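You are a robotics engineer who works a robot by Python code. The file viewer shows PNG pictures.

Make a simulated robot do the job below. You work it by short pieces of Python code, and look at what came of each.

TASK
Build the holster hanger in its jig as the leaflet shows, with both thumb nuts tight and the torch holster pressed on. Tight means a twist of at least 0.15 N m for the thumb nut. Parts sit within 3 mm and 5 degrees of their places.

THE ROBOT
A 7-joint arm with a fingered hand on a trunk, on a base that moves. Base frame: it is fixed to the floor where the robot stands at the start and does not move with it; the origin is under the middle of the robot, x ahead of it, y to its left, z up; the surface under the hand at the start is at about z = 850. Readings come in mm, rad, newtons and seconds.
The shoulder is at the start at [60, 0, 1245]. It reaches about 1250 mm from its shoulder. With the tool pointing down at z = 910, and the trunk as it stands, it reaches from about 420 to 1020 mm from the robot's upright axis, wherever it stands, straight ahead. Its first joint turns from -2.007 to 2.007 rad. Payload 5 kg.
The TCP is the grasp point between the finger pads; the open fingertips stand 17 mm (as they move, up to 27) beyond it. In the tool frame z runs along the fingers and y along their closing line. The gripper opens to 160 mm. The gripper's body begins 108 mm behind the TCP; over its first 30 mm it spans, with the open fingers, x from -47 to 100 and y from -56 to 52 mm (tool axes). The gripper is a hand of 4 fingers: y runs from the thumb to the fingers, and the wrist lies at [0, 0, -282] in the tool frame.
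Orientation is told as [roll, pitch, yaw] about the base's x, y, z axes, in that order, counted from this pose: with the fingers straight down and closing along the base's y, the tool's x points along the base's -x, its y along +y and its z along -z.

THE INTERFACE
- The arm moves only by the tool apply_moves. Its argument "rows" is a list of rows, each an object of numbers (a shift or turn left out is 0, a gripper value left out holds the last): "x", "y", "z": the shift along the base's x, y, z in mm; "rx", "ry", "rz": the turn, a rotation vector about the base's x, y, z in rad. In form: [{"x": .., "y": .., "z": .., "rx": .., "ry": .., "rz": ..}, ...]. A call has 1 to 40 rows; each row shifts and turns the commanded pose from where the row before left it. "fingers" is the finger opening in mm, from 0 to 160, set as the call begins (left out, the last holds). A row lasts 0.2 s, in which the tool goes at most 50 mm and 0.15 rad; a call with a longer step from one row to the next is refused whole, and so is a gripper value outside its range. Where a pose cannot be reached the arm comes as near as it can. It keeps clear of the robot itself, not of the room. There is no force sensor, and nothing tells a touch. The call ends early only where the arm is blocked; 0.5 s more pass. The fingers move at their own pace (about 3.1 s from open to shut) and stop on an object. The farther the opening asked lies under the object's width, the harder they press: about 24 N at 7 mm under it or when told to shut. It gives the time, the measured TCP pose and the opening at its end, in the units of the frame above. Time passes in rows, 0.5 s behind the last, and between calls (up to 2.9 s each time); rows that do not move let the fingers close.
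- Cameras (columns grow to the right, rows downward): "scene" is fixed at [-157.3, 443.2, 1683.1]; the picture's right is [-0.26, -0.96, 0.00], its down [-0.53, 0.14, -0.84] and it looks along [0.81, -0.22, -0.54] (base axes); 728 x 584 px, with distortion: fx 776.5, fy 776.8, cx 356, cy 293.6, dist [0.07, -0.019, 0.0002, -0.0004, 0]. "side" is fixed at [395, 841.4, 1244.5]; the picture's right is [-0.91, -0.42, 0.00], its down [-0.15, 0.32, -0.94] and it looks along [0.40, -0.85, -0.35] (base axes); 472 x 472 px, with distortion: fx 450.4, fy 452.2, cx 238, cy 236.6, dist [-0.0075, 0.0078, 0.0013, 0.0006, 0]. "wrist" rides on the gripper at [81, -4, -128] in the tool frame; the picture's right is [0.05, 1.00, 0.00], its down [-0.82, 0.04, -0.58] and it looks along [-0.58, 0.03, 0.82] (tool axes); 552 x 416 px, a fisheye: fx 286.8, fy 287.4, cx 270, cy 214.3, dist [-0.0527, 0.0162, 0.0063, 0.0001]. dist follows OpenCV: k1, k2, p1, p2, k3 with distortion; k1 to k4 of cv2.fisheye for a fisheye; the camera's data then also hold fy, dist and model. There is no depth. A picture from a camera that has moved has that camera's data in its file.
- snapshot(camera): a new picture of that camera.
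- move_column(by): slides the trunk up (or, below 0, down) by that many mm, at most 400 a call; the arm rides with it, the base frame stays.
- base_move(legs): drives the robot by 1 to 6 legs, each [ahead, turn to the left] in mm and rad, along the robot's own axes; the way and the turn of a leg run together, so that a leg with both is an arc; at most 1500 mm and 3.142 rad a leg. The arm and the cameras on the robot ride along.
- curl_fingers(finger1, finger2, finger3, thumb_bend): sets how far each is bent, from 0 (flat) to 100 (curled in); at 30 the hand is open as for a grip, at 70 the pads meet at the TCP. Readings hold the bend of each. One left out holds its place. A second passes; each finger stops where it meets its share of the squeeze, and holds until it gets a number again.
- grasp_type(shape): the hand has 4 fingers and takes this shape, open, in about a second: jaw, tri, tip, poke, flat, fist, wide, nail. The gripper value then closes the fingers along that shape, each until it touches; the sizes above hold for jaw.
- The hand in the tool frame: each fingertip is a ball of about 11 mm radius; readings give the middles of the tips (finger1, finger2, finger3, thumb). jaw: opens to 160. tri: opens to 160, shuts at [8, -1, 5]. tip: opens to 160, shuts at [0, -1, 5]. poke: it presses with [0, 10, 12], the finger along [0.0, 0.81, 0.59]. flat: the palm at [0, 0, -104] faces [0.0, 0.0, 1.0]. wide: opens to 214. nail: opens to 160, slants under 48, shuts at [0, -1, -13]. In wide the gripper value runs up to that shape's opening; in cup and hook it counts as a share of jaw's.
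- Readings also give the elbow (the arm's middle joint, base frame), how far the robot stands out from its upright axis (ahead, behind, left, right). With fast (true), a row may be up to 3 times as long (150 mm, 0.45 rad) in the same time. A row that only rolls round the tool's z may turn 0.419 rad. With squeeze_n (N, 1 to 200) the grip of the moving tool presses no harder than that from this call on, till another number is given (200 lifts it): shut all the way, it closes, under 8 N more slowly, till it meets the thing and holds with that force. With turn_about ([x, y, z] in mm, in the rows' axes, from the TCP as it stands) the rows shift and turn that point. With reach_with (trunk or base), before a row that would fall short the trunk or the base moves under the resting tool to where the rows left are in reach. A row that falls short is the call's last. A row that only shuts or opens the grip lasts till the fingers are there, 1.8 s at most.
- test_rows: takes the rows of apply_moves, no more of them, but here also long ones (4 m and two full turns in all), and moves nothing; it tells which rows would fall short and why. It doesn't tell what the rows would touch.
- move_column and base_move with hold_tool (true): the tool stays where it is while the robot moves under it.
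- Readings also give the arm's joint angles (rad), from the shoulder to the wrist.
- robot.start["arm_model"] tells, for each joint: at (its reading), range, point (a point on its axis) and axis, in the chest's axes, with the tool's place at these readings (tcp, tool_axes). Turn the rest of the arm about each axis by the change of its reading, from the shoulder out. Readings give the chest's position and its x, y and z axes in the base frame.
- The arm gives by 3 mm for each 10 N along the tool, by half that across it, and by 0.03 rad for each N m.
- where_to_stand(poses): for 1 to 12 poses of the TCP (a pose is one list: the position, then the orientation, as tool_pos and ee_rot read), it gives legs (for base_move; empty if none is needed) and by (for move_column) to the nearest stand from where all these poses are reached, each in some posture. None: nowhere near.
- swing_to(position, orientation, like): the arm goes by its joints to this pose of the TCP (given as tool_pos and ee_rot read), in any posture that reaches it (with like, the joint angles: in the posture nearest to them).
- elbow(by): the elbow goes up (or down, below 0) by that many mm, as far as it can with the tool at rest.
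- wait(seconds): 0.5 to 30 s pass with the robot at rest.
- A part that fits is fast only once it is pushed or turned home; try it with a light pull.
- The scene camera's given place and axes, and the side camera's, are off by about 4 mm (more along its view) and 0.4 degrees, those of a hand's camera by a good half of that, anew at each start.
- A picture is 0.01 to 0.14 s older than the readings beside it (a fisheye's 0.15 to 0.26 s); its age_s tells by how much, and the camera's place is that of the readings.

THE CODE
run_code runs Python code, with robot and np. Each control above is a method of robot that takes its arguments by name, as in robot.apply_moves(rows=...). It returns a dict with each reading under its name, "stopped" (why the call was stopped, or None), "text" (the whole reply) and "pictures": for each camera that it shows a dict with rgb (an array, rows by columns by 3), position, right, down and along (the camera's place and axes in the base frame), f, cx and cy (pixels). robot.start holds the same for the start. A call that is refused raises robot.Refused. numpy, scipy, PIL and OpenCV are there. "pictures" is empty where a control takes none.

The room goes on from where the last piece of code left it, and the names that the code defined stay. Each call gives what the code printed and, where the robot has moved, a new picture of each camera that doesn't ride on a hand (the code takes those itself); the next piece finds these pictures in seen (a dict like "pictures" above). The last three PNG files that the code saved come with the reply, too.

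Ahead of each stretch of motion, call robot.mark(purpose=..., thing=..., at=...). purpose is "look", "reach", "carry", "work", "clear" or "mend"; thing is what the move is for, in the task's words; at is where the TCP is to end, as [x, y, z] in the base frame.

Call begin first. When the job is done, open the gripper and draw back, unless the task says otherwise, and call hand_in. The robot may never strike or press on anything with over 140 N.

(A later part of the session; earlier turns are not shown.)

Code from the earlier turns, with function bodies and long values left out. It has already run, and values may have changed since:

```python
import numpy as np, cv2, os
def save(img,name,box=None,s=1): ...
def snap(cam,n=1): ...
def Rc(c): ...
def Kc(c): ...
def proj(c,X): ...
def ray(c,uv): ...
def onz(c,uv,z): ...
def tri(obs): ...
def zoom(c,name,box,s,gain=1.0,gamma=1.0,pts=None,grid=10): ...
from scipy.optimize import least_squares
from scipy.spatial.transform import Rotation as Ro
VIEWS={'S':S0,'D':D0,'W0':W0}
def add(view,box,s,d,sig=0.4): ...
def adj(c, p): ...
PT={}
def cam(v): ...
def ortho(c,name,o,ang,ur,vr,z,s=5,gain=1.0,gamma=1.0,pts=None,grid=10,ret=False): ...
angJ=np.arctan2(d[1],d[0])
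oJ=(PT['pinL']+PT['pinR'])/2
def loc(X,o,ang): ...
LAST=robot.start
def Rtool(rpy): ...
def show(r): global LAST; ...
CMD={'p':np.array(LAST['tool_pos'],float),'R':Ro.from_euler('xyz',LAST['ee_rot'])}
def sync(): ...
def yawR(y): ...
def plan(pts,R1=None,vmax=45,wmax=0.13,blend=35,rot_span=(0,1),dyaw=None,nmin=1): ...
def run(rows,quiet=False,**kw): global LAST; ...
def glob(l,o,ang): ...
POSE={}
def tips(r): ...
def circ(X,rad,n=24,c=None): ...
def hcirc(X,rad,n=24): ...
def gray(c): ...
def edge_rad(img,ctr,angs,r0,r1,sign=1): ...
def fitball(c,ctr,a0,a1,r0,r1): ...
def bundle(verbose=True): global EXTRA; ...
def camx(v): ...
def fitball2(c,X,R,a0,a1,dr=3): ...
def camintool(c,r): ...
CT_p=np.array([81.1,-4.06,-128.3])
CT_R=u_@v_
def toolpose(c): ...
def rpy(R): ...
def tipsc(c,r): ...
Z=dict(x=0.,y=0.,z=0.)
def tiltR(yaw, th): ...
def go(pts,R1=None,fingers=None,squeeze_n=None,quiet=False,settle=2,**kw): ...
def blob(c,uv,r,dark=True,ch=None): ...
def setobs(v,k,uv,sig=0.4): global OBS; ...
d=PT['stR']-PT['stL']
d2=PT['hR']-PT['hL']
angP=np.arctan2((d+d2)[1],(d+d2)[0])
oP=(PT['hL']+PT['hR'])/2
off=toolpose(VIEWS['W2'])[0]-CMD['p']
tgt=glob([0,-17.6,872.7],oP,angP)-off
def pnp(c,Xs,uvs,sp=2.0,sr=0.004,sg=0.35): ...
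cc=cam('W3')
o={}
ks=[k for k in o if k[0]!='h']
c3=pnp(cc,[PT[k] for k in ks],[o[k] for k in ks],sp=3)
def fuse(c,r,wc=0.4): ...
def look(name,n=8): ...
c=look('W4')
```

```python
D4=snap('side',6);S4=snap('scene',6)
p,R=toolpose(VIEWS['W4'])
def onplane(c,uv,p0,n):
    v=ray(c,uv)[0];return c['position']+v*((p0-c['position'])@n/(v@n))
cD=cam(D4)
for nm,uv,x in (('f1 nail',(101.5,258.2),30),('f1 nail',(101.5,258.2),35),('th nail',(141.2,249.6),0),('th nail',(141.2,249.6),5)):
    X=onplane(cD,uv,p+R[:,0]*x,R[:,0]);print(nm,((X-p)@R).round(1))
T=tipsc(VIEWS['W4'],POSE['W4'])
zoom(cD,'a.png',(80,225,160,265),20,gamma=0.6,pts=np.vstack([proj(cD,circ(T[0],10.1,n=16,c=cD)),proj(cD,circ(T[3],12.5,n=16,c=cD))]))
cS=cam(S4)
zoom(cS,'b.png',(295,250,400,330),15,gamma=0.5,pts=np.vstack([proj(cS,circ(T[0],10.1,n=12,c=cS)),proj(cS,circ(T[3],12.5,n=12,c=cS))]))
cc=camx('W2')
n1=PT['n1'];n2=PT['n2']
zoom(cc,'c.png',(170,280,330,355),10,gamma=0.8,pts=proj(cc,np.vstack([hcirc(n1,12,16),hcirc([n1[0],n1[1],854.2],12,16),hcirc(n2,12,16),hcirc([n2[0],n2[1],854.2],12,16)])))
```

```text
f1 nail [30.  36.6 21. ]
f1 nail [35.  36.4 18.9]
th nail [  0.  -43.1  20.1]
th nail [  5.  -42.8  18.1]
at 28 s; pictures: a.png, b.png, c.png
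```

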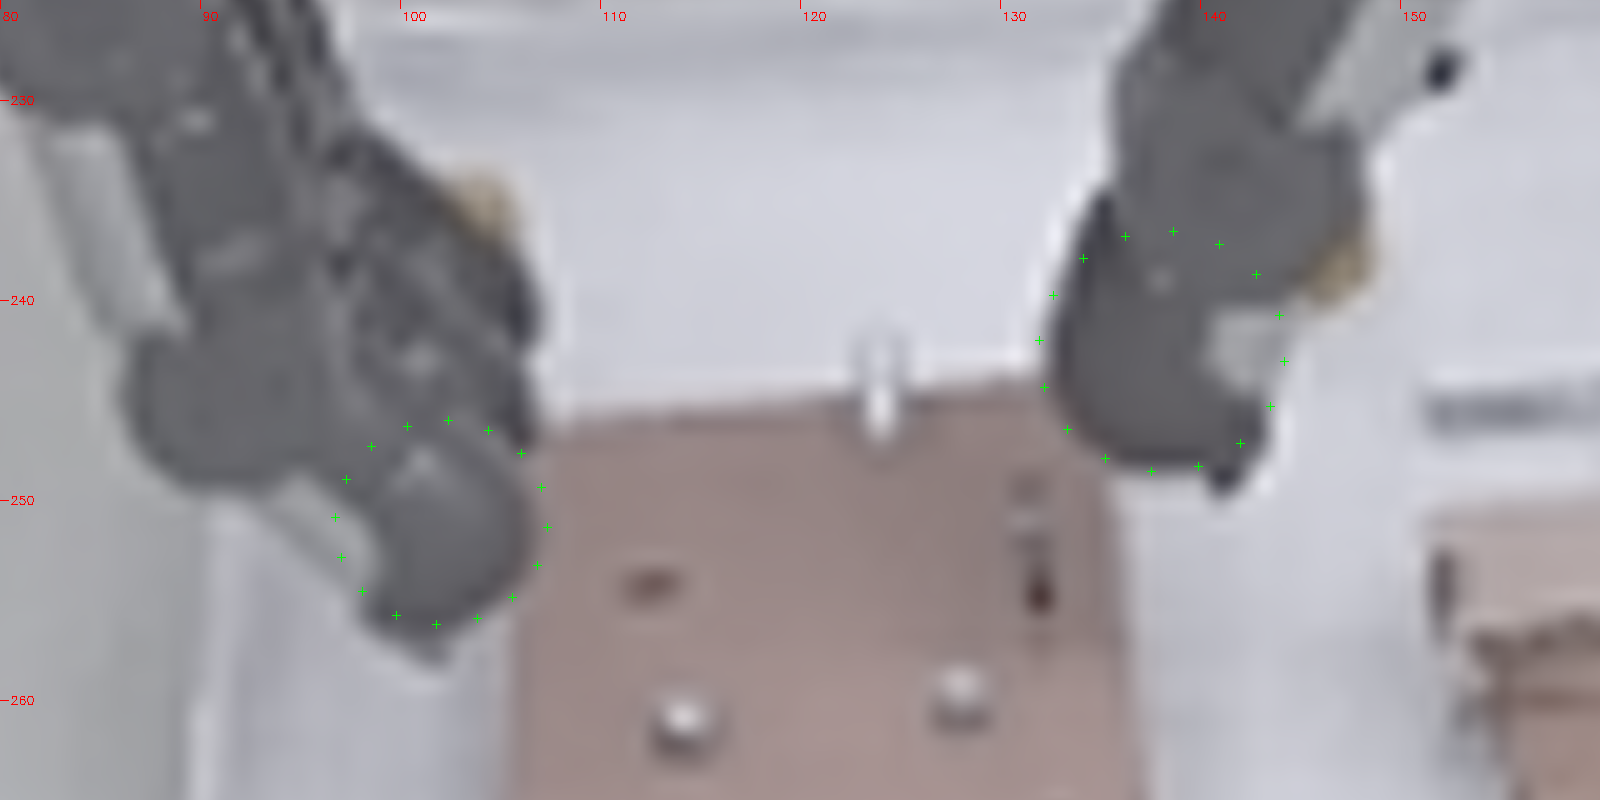

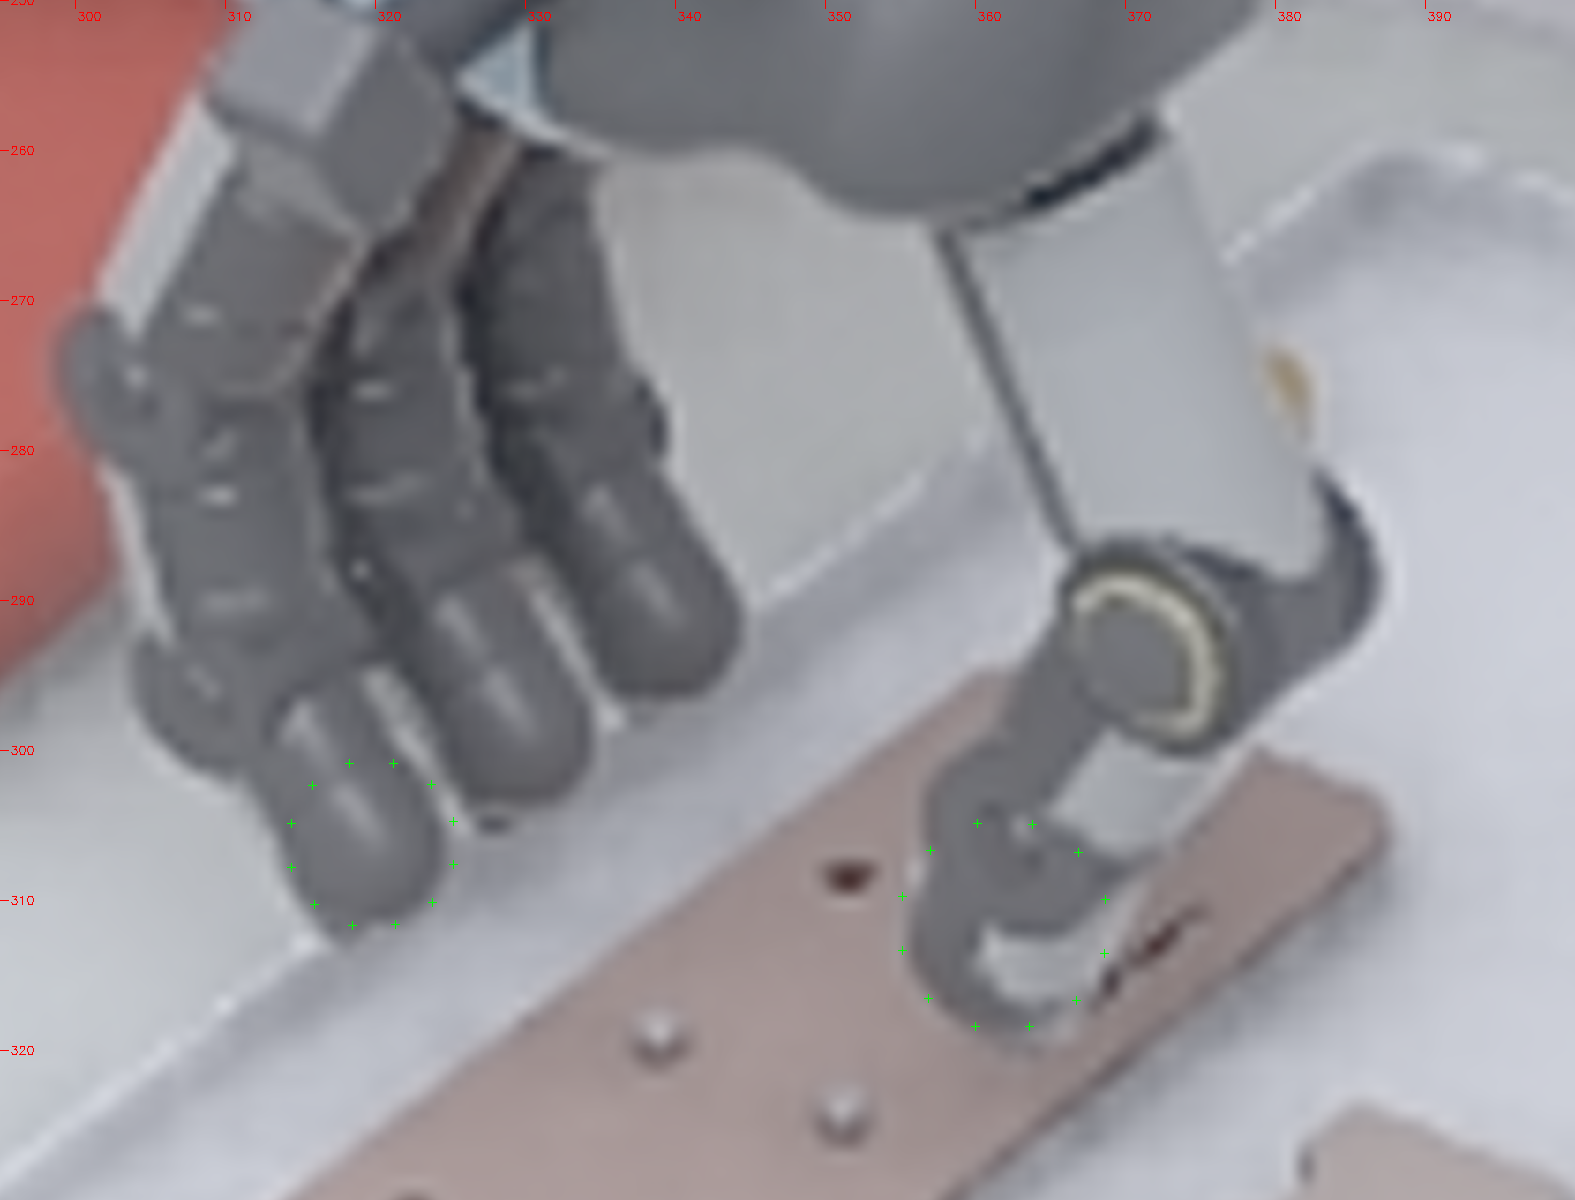

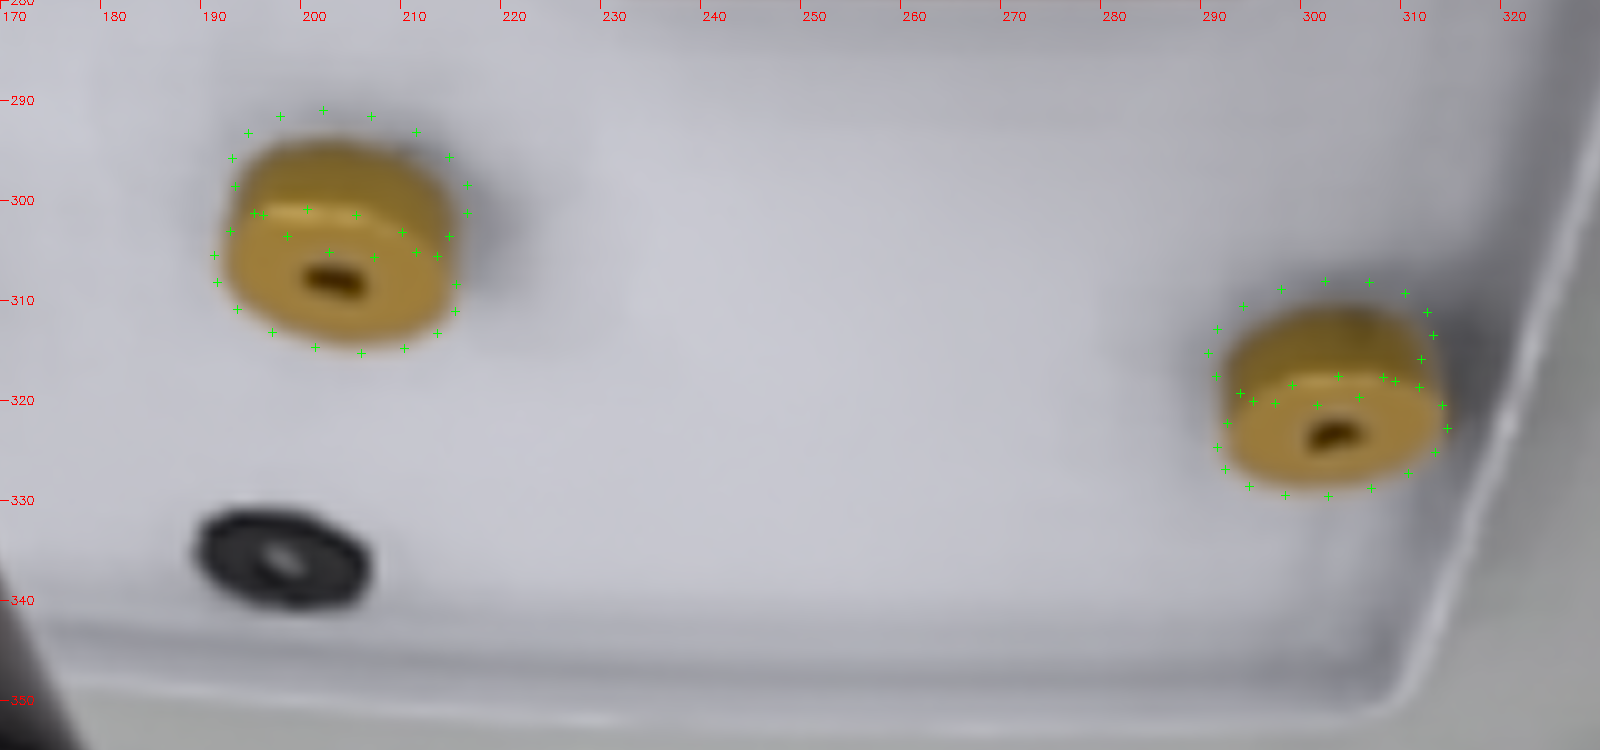

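```python
X,e=tri([(cam('S'),(273.0,348.3)),(cam('D'),(87.2,294.2))]);print('rim',loc(X,oP,angP).round(1),e)
X,e=tri([(cam('S'),(403.5,406.3)),(cam('D'),(235.5,276.8)),(cam('W0'),(354.5,115.5))]);print('rim',loc(X,oP,angP).round(1),e)
cc=cam('W4');o={}
for k,rad,ch in (('hL',5,None),('hR',5,None),('e1',5,(0.5,0.5,0)),('e2',5,(.5,.5,0))):
    p=proj(cc,PT[k])[0];rp=287*rad/np.linalg.norm(PT[k]-cc['position']);o[k]=blob(cc,p,rp,ch=ch);print(k,(o[k]-p).round(2))
for k,uv in dict(n1=(409,597),n2=(603,628),w2=(398,656),s1a=(325,25),s1b=(250,38),s2a=(140,64),s2b=(87,80)).items(): o[k]=np.array(uv)/2
ks=[k for k in o if k[0]!='h']
c4=pnp(cc,[PT[k] for k in ks],[o[k] for k in ks],sp=1)
for k in('hL','hR'): print(k,loc(onz(c4,o[k],863.8)[0],oP,angP))
```

```text
rim [-132.3   44.1  861.9] [array([-0.2 , -1.15]), array([0.61, 0.88])]
rim [-133.7 -229.5  865. ] [array([ 0.01, -0.41]), array([-0.06,  0.17]), array([-0.02, -0.24])]
hL [1.1  0.19]
hR [ 1.15 -0.08]
e1 [-0.68  1.25]
e2 [-0.28  1.62]
pnp shift [-0.21  0.42  0.47] rot [ 0.001 -0.002 -0.006] rms 0.28
hL [-44.911   1.055 863.8  ]
hR [ 45.074   0.655 863.8  ]
at 28 s; pictures: none, as the robot has not moved
```

```python
robot.mark(purpose='mend',thing='hanger plate (slid out of the first grip; grip it lower)',at=glob([0,-4.5,871],oP,angP).tolist())
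r=robot.curl_fingers(finger1=58.5,finger2=58.5,finger3=58.5,thumb_bend=45);show(r)
ft=np.array(r['fingertips']);mid=((ft[:3,1].mean()-10.1)+(ft[3,1]+12.5))/2;print('mid',mid)
off=np.array([-1.2,-0.3,0.0])
tgt=glob([0,-17.1-mid,871.0],oP,angP)-off
r=go([tgt+[0,0,18],tgt],tiltR(angP,0.030),vmax=12,blend=10)
c=look('W5');cc=cam('W5');o={}
for k,rad,ch in (('hL',5,None),('hR',5,None),('e1',5,(0.5,0.5,0)),('e2',5,(.5,.5,0))):
    p=proj(cc,PT[k])[0];rp=287*rad/np.linalg.norm(PT[k]-cc['position']);o[k]=blob(cc,p,rp,ch=ch);print(k,(o[k]-p).round(2))
zoom(c,'a.png',(0,0,552,416),2.8,grid=20,pts=proj(cc,np.array([PT[k] for k in ['hL','hR','sn1','sn2','stL','stR','e1','e2','w1','w2','n1','n2']])))
zoom(snap('side',3),'b.png',(70,220,180,300),14,gamma=0.7)
```

```text
t 29.2 pos [981.5, 154.2, 908.3] rot [0.033, -0.001, -0.88] w 85.9 stop None
  tips [[29.8, 34.4, 6.0], [0.0, 34.2, 6.2], [-29.9, 33.6, 6.6], [0.3, -61.7, 5.2]] bend [58.0, 58.0, 58.0, 47.0] 
  q [-0.415, 0.958, 0.052, 1.436, -0.052, 0.714, -0.187]
mid -12.61666666666667
t 31.3 pos [992.3, 164.6, 871.2] rot [0.029, 0.0, -0.881] w 90.1 stop None
  tips [[30.0, 34.3, 6.3], [0.0, 34.2, 6.2], [-29.9, 33.6, 6.6], [0.0, -67.7, 3.2]] bend [58.0, 58.0, 58.0, 46.0] 
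  q [-0.422, 1.033, 0.051, 1.37, -0.056, 0.712, -0.182]
  cmd [992.1 163.1 871. ] [ 0.03   0.    -0.884] err [0.2 1.5 0.2]
W5 tool [992.13 164.37 871.36] [ 0.029  0.001 -0.88 ] minus cmd [-0.    1.24  0.36] cam minus read [-0.41 -0.57  0.4 ] [-0.     0.001  0.001]
hL [4.29 0.17]
hR [ 2.29 -0.59]
e1 [ 2.56 -0.41]
e2 [ 1.86 -0.67]
at 31 s; pictures: scene, side, a.png, b.png
```

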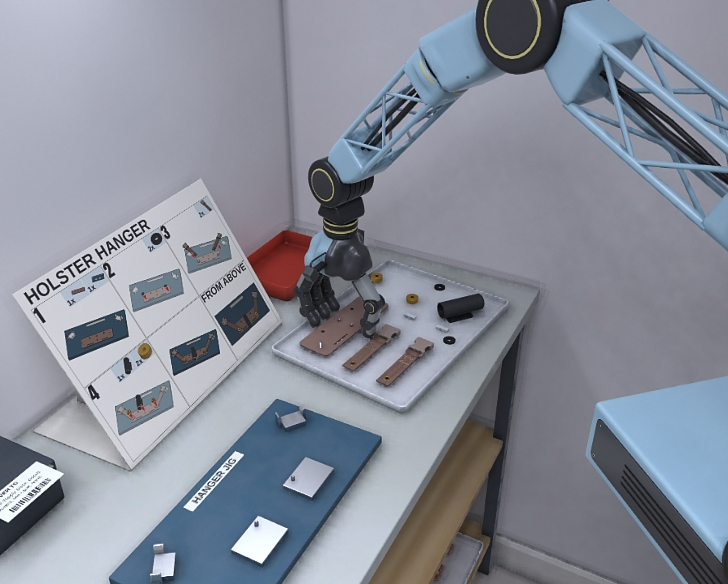

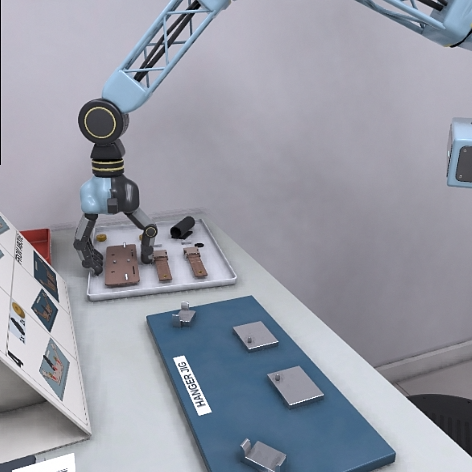

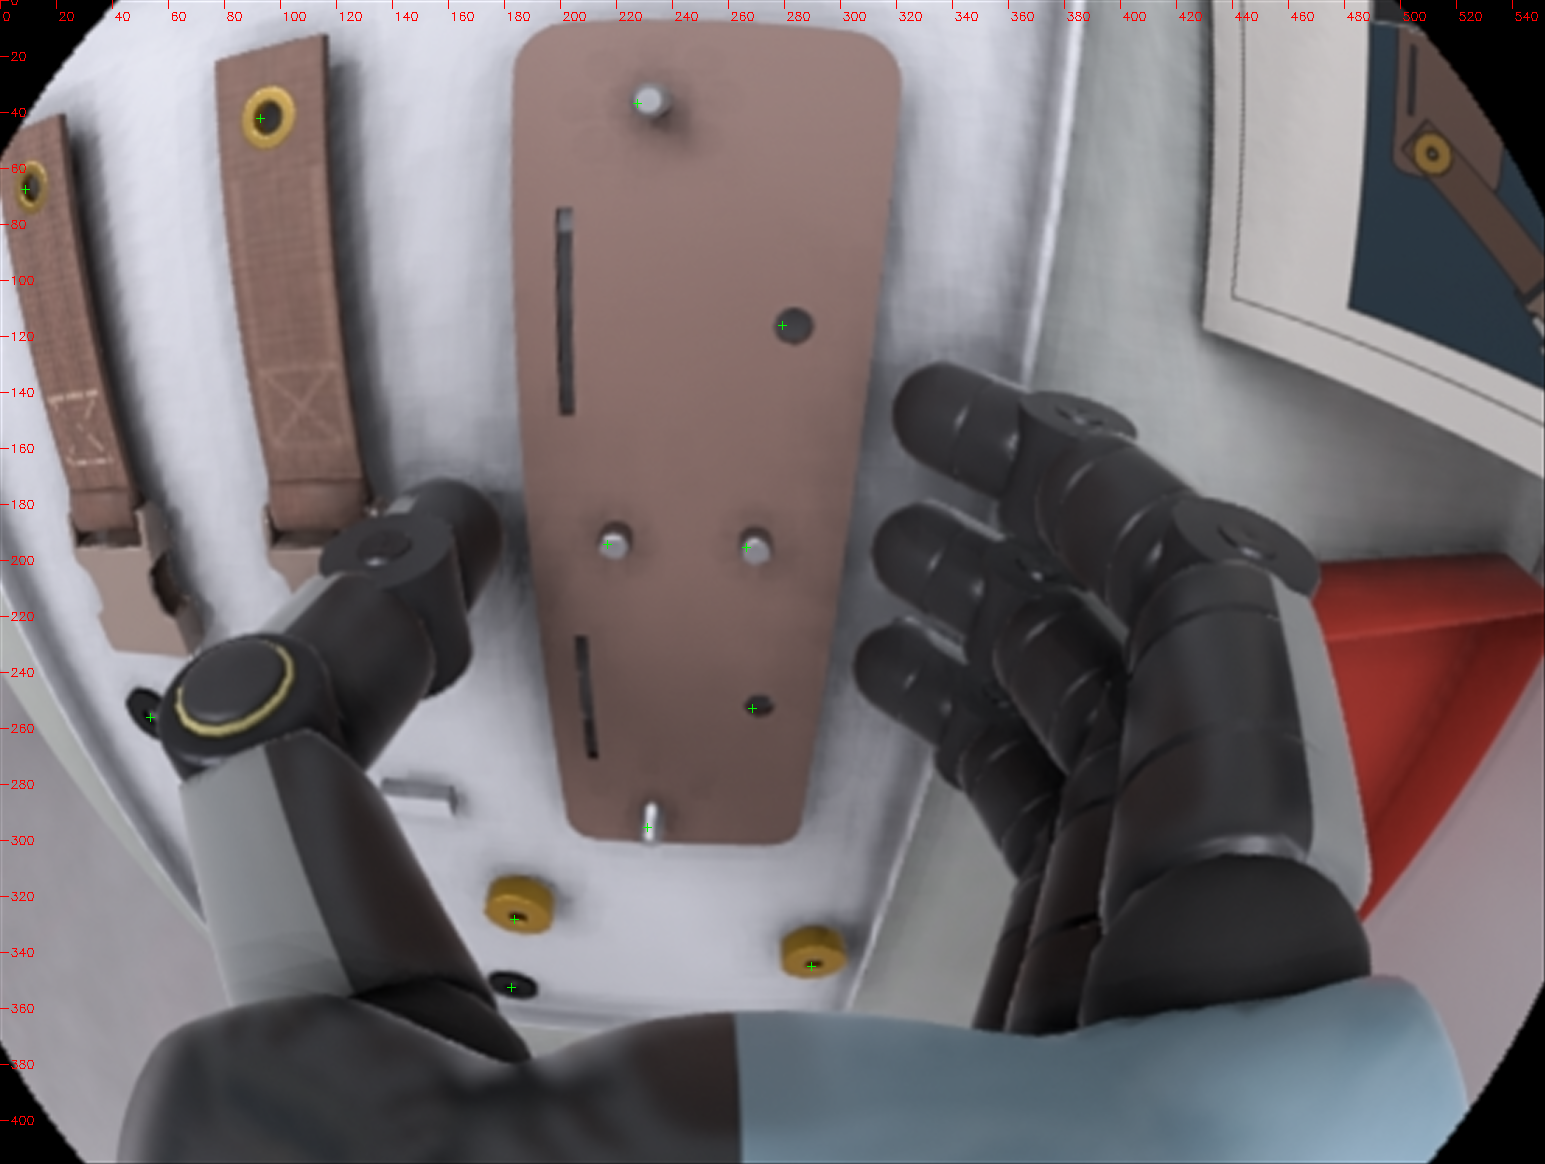

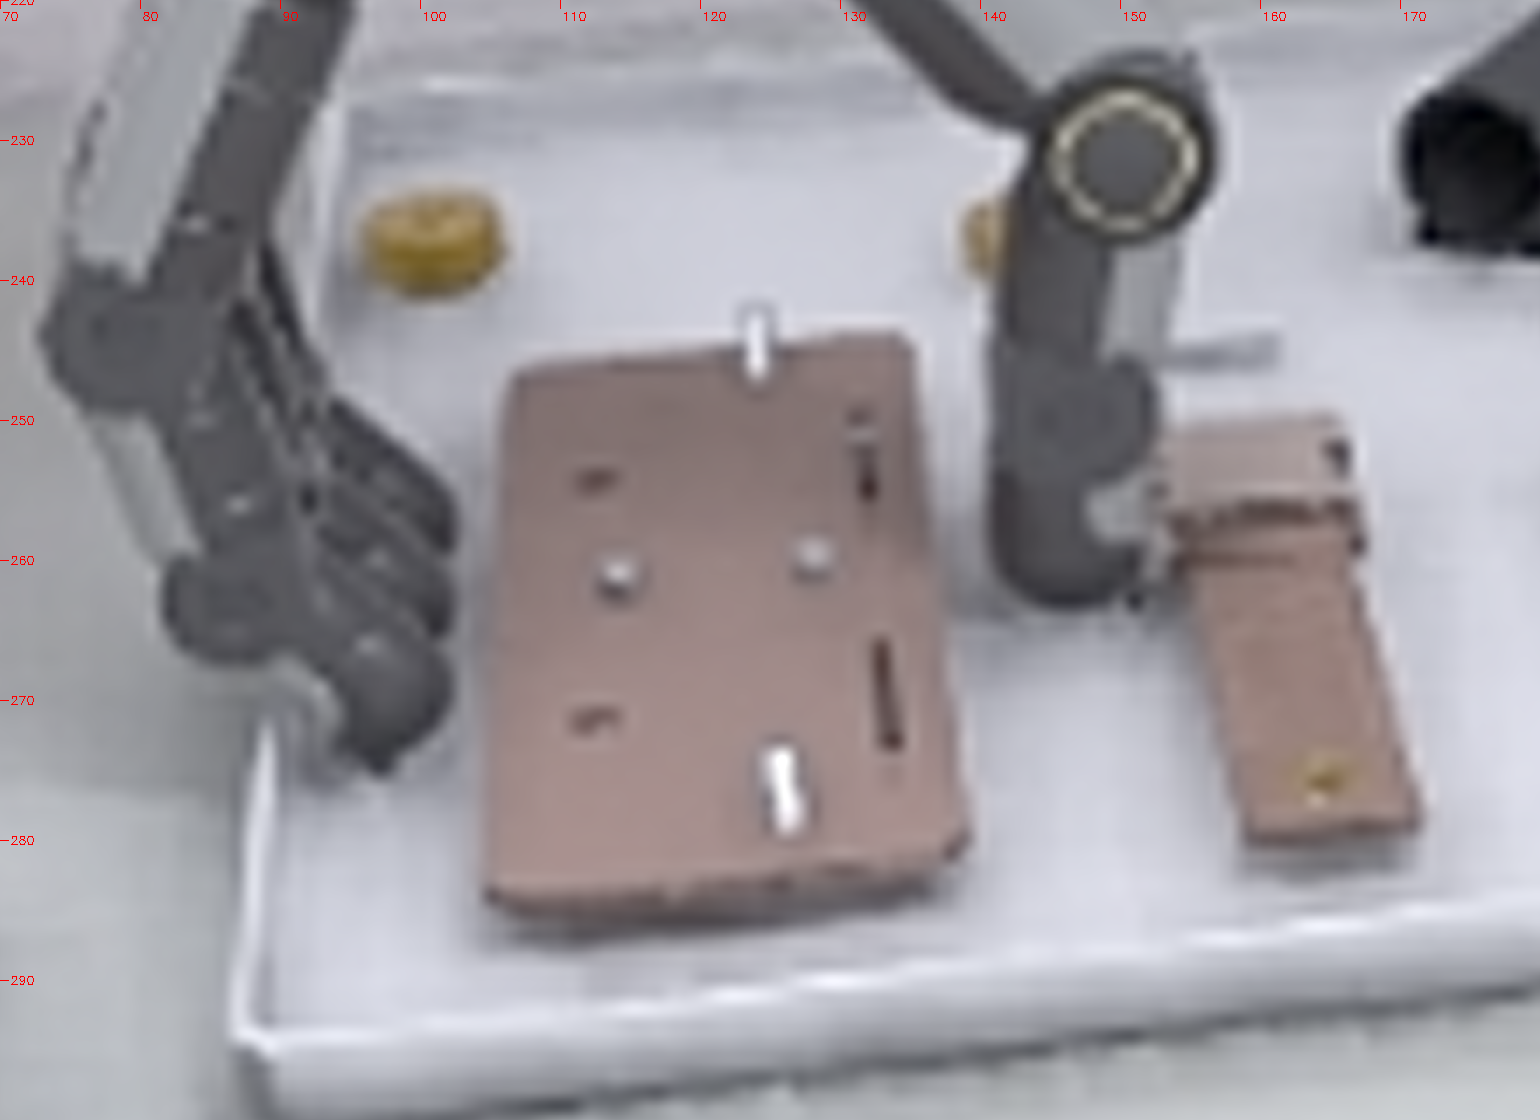

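```python
def track(v0,v1,keys,win=7):
    # find points (3D known) of view v0 in view v1 by warping horizontal patches
    c0=camx(v0) if v0 in EXTRA else cam(v0);c1=cam(v1);out={}
    for k in keys:
        X=PT[k]
        a=ortho(c0,None,X,0,(-win,win),(-win,win),X[2],s=4,grid=0,ret=True).astype(np.float32)
        b=ortho(c1,None,X,0,(-win-5,win+5),(-win-5,win+5),X[2],s=4,grid=0,ret=True).astype(np.float32)
        m=cv2.matchTemplate(b,a,cv2.TM_CCOEFF_NORMED);_,mx,_,l=cv2.minMaxLoc(m)
        d=np.array([l[0]/4-5,-(l[1]/4-5),0])
        out[k]=(proj(c1,X+d)[0],mx)
    return out
t=track('W2','W5',['e1','n1','n2','w2','s1a','s1b','s2a'],win=12);print(t)
ks=[k for k in t if t[k][1]>0.8]
c5=pnp(cam('W5'),[PT[k] for k in ks],[t[k][0] for k in ks],sp=1.5,sr=0.002)
for k in('hL','hR'): print(k,loc(onz(c5,o[k],863.8)[0],oP,angP))
r=robot.wait(seconds=0.5);show(r)
```

```text
{'e1': (array([95.801, 41.972]), 0.9623491168022156), 'n1': (array([184.769, 327.42 ]), 0.9893975257873535), 'n2': (array([290.538, 344.36 ]), 0.9751496911048889), 'w2': (array([183.244, 351.831]), 0.8704960942268372), 's1a': (array([117.301,  13.37 ]), 0.9706342220306396), 's1b': (array([77.388, 20.481]), 0.986483097076416), 's2a': (array([24.562, 45.975]), 0.8329864740371704)}
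pnp shift [-0.54 -0.35  1.63] rot [ 0.001  0.002 -0.   ] rms 1.44
hL [-44.856   1.421 863.8  ]
hR [ 45.284   0.702 863.8  ]
t 31.8 pos [990.9, 163.1, 873.2] rot [0.021, 0.001, -0.881] w 87.8 stop None
  tips [[29.9, 35.7, 5.8], [-0.2, 35.8, 7.5], [-30.0, 35.2, 6.7], [0.0, -63.9, 5.3]] bend [58.0, 57.0, 57.0, 47.0] 
  q [-0.422, 1.033, 0.049, 1.365, -0.056, 0.723, -0.18]
at 32 s; pictures: scene, side
```

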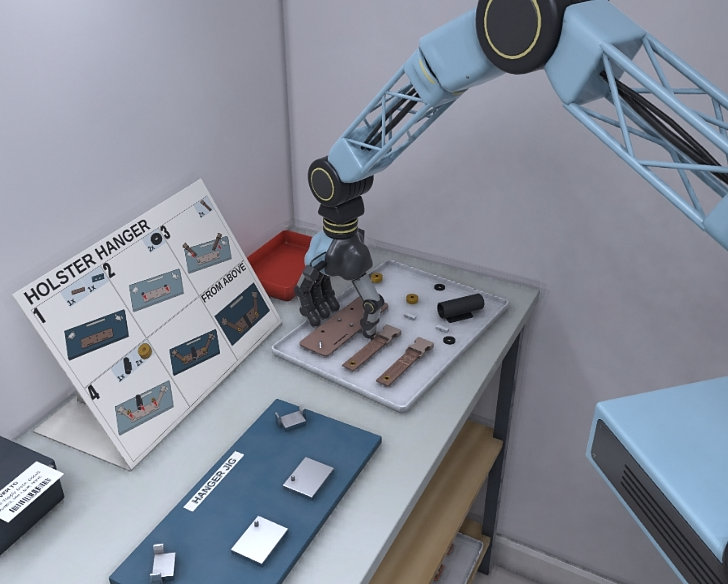

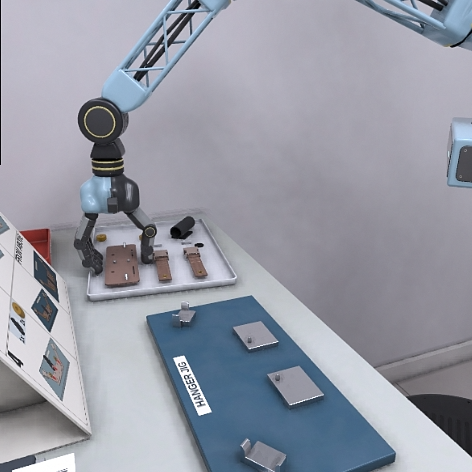

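```python
r=run([dict(Z)],squeeze_n=11)
r=robot.curl_fingers(finger1=66,finger2=66,finger3=66,thumb_bend=55);show(r)
r=robot.wait(seconds=0.5);show(r)
c=look('W6');cc=cam('W6')
zoom(c,'a.png',(140,80,420,310),5,grid=20,pts=proj(cc,np.array([PT[k] for k in ['hL','hR','sn1','sn2','stL','stR','e1','e2','w1','w2','n1','n2']])))
zoom(snap('side',3),'b.png',(70,220,180,300),14,gamma=0.7)
```

```text
t 32.5 pos [992.4, 164.8, 872.4] rot [0.031, 0.0, -0.882] w 89.5 stop None
  tips [[30.0, 33.5, 5.8], [0.3, 33.7, 6.1], [-30.7, 34.6, 5.8], [-0.1, -65.9, 3.6]] bend [58.0, 58.0, 58.0, 47.0] 
  q [-0.422, 1.031, 0.051, 1.372, -0.056, 0.709, -0.182]
  cmd [992.1 163.1 871. ] [ 0.03   0.    -0.884] err [0.3 1.7 1.4]
t 33.7 pos [991.8, 163.0, 873.3] rot [0.035, 0.001, -0.881] w 71.0 stop None
  tips [[30.4, 30.6, 7.8], [0.0, 32.0, 7.4], [-30.2, 31.5, 9.1], [-0.5, -48.5, 3.6]] bend [59.0, 59.0, 59.0, 52.0] 
  q [-0.421, 1.028, 0.051, 1.377, -0.056, 0.705, -0.182]
t 34.2 pos [991.7, 162.9, 873.5] rot [0.033, -0.001, -0.881] w 70.2 stop None
  tips [[30.4, 32.5, 9.7], [0.3, 31.4, 8.5], [-30.2, 31.5, 9.1], [-0.4, -48.3, 3.0]] bend [59.0, 59.0, 59.0, 52.0] 
  q [-0.421, 1.028, 0.051, 1.375, -0.056, 0.707, -0.182]
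W6 tool [991.25 163.36 873.31] [ 0.033 -0.001 -0.881] minus cmd [-0.89  0.23  2.31] cam minus read [-1.13  1.15 -0.48] [ 0.001  0.001 -0.   ]
at 34 s; pictures: scene, side, a.png, b.png
```

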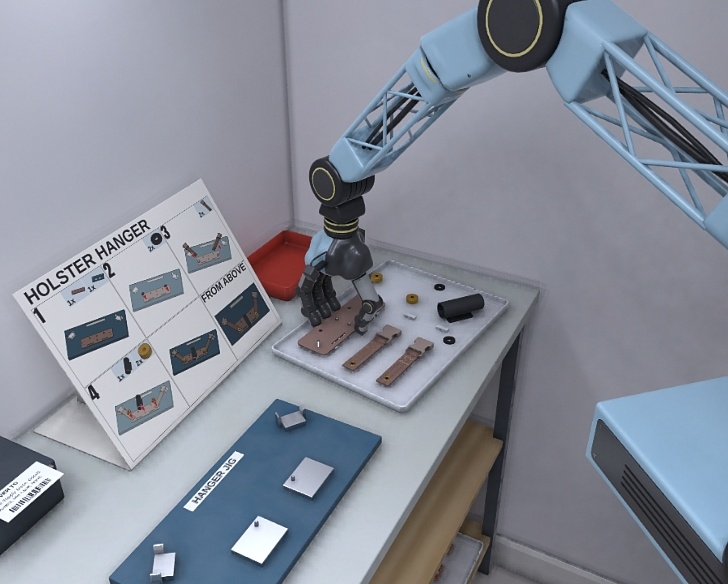

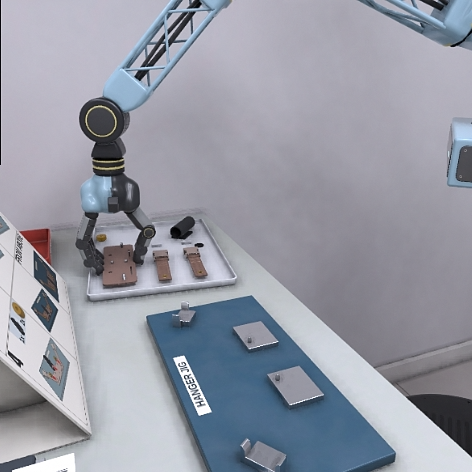

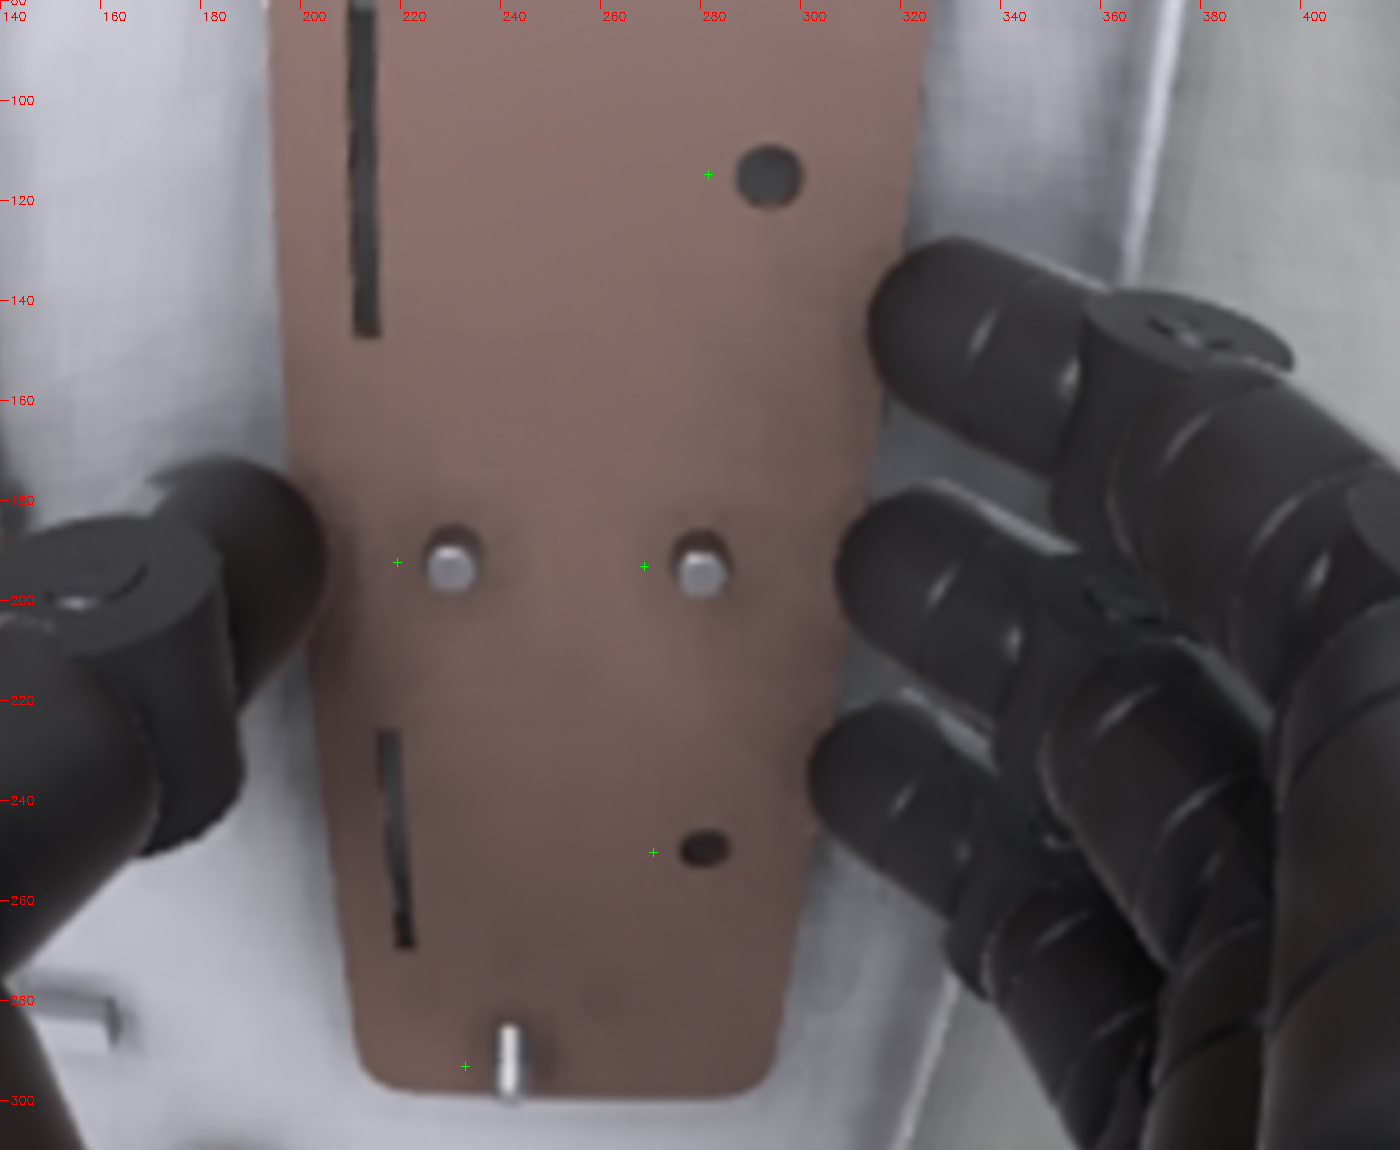

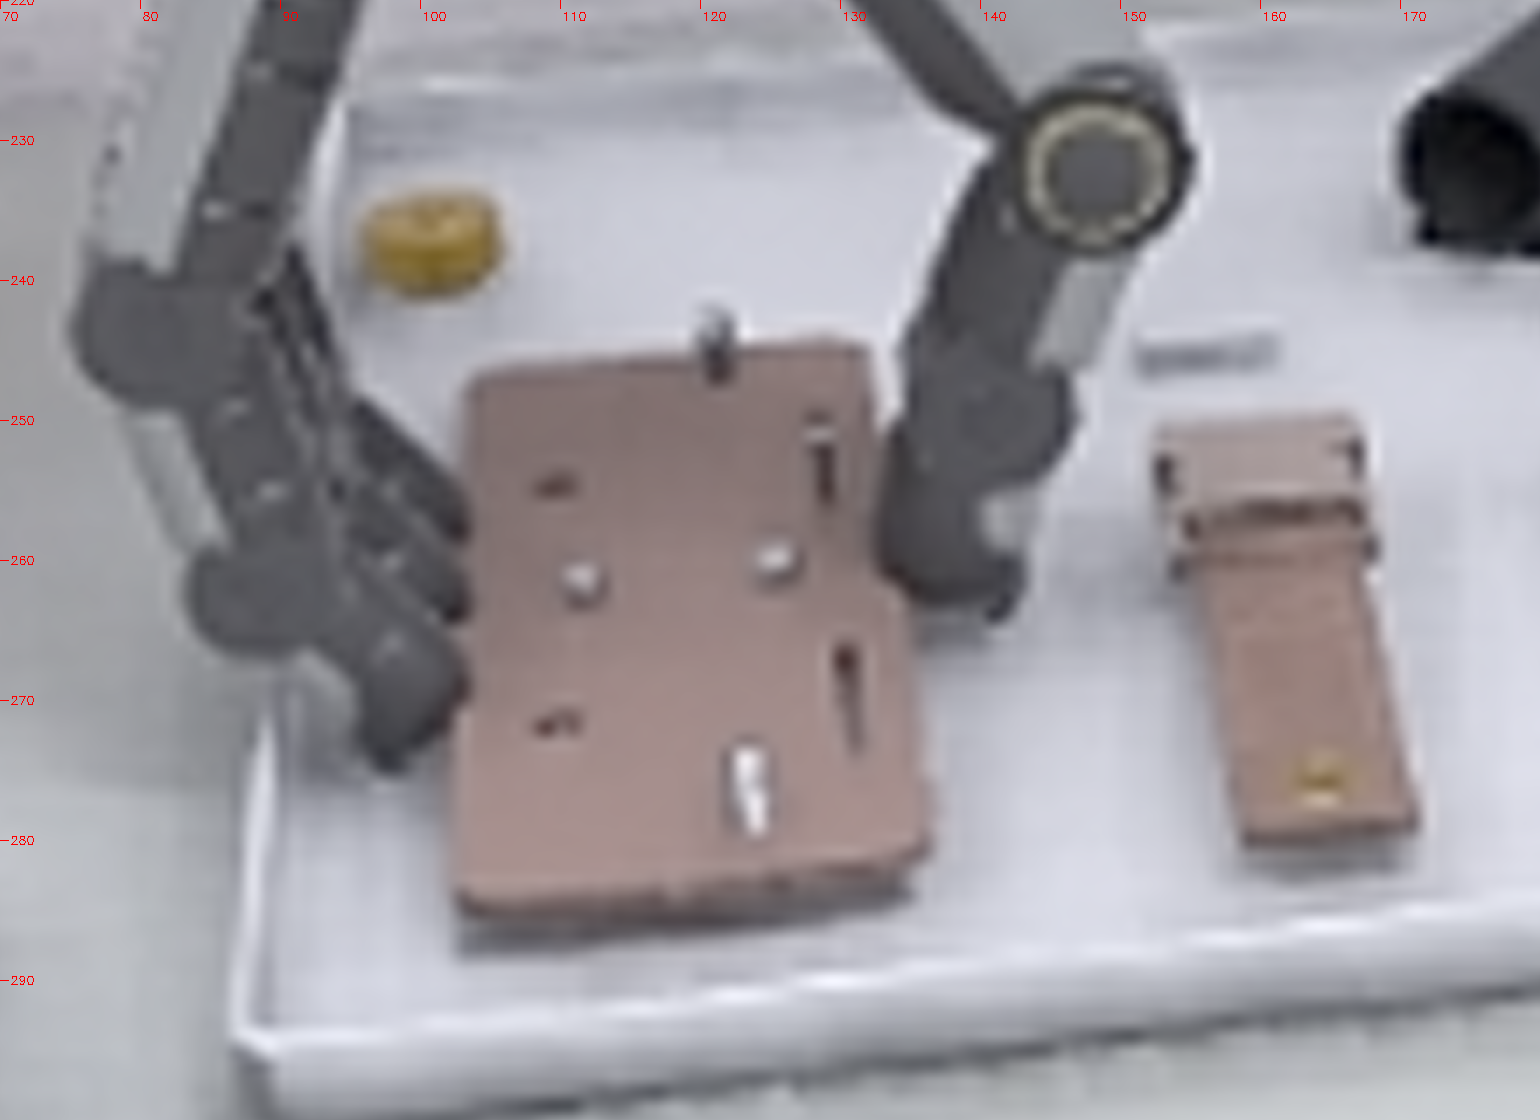

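```python
robot.mark(purpose='carry',thing='hanger plate',at=glob([0,-10,885],oJ,angJ).tolist())
r=run([dict(z=2.),dict(z=3.),dict(z=4.),dict(z=6.),dict(z=6.),dict(z=4.),dict(Z)])
c=look('W7');cc=cam('W7')
zoom(c,'a.png',(0,0,552,416),2,grid=20)
zoom(snap('side',3),'b.png',(70,210,180,300),12,gamma=0.7)
```

```text
t 35.8 pos [992.3, 163.5, 896.7] rot [0.031, -0.001, -0.881] w 59.8 stop None
  tips [[30.1, 25.5, 7.9], [0.5, 27.7, 7.6], [-30.4, 30.6, 9.5], [0.7, -42.3, 3.2]] bend [62.0, 61.0, 60.0, 55.0] 
  q [-0.419, 0.997, 0.052, 1.382, -0.054, 0.733, -0.182]
  cmd [992.1 163.1 896. ] [ 0.03   0.    -0.884] err [0.2 0.4 0.7]
W7 tool [991.92 163.44 896.65] [ 0.031  0.    -0.879] minus cmd [-0.22  0.31  0.65] cam minus read [-0.95 -0.15 -0.12] [-0.     0.002  0.003]
at 36 s; pictures: scene, side, a.png, b.png
```

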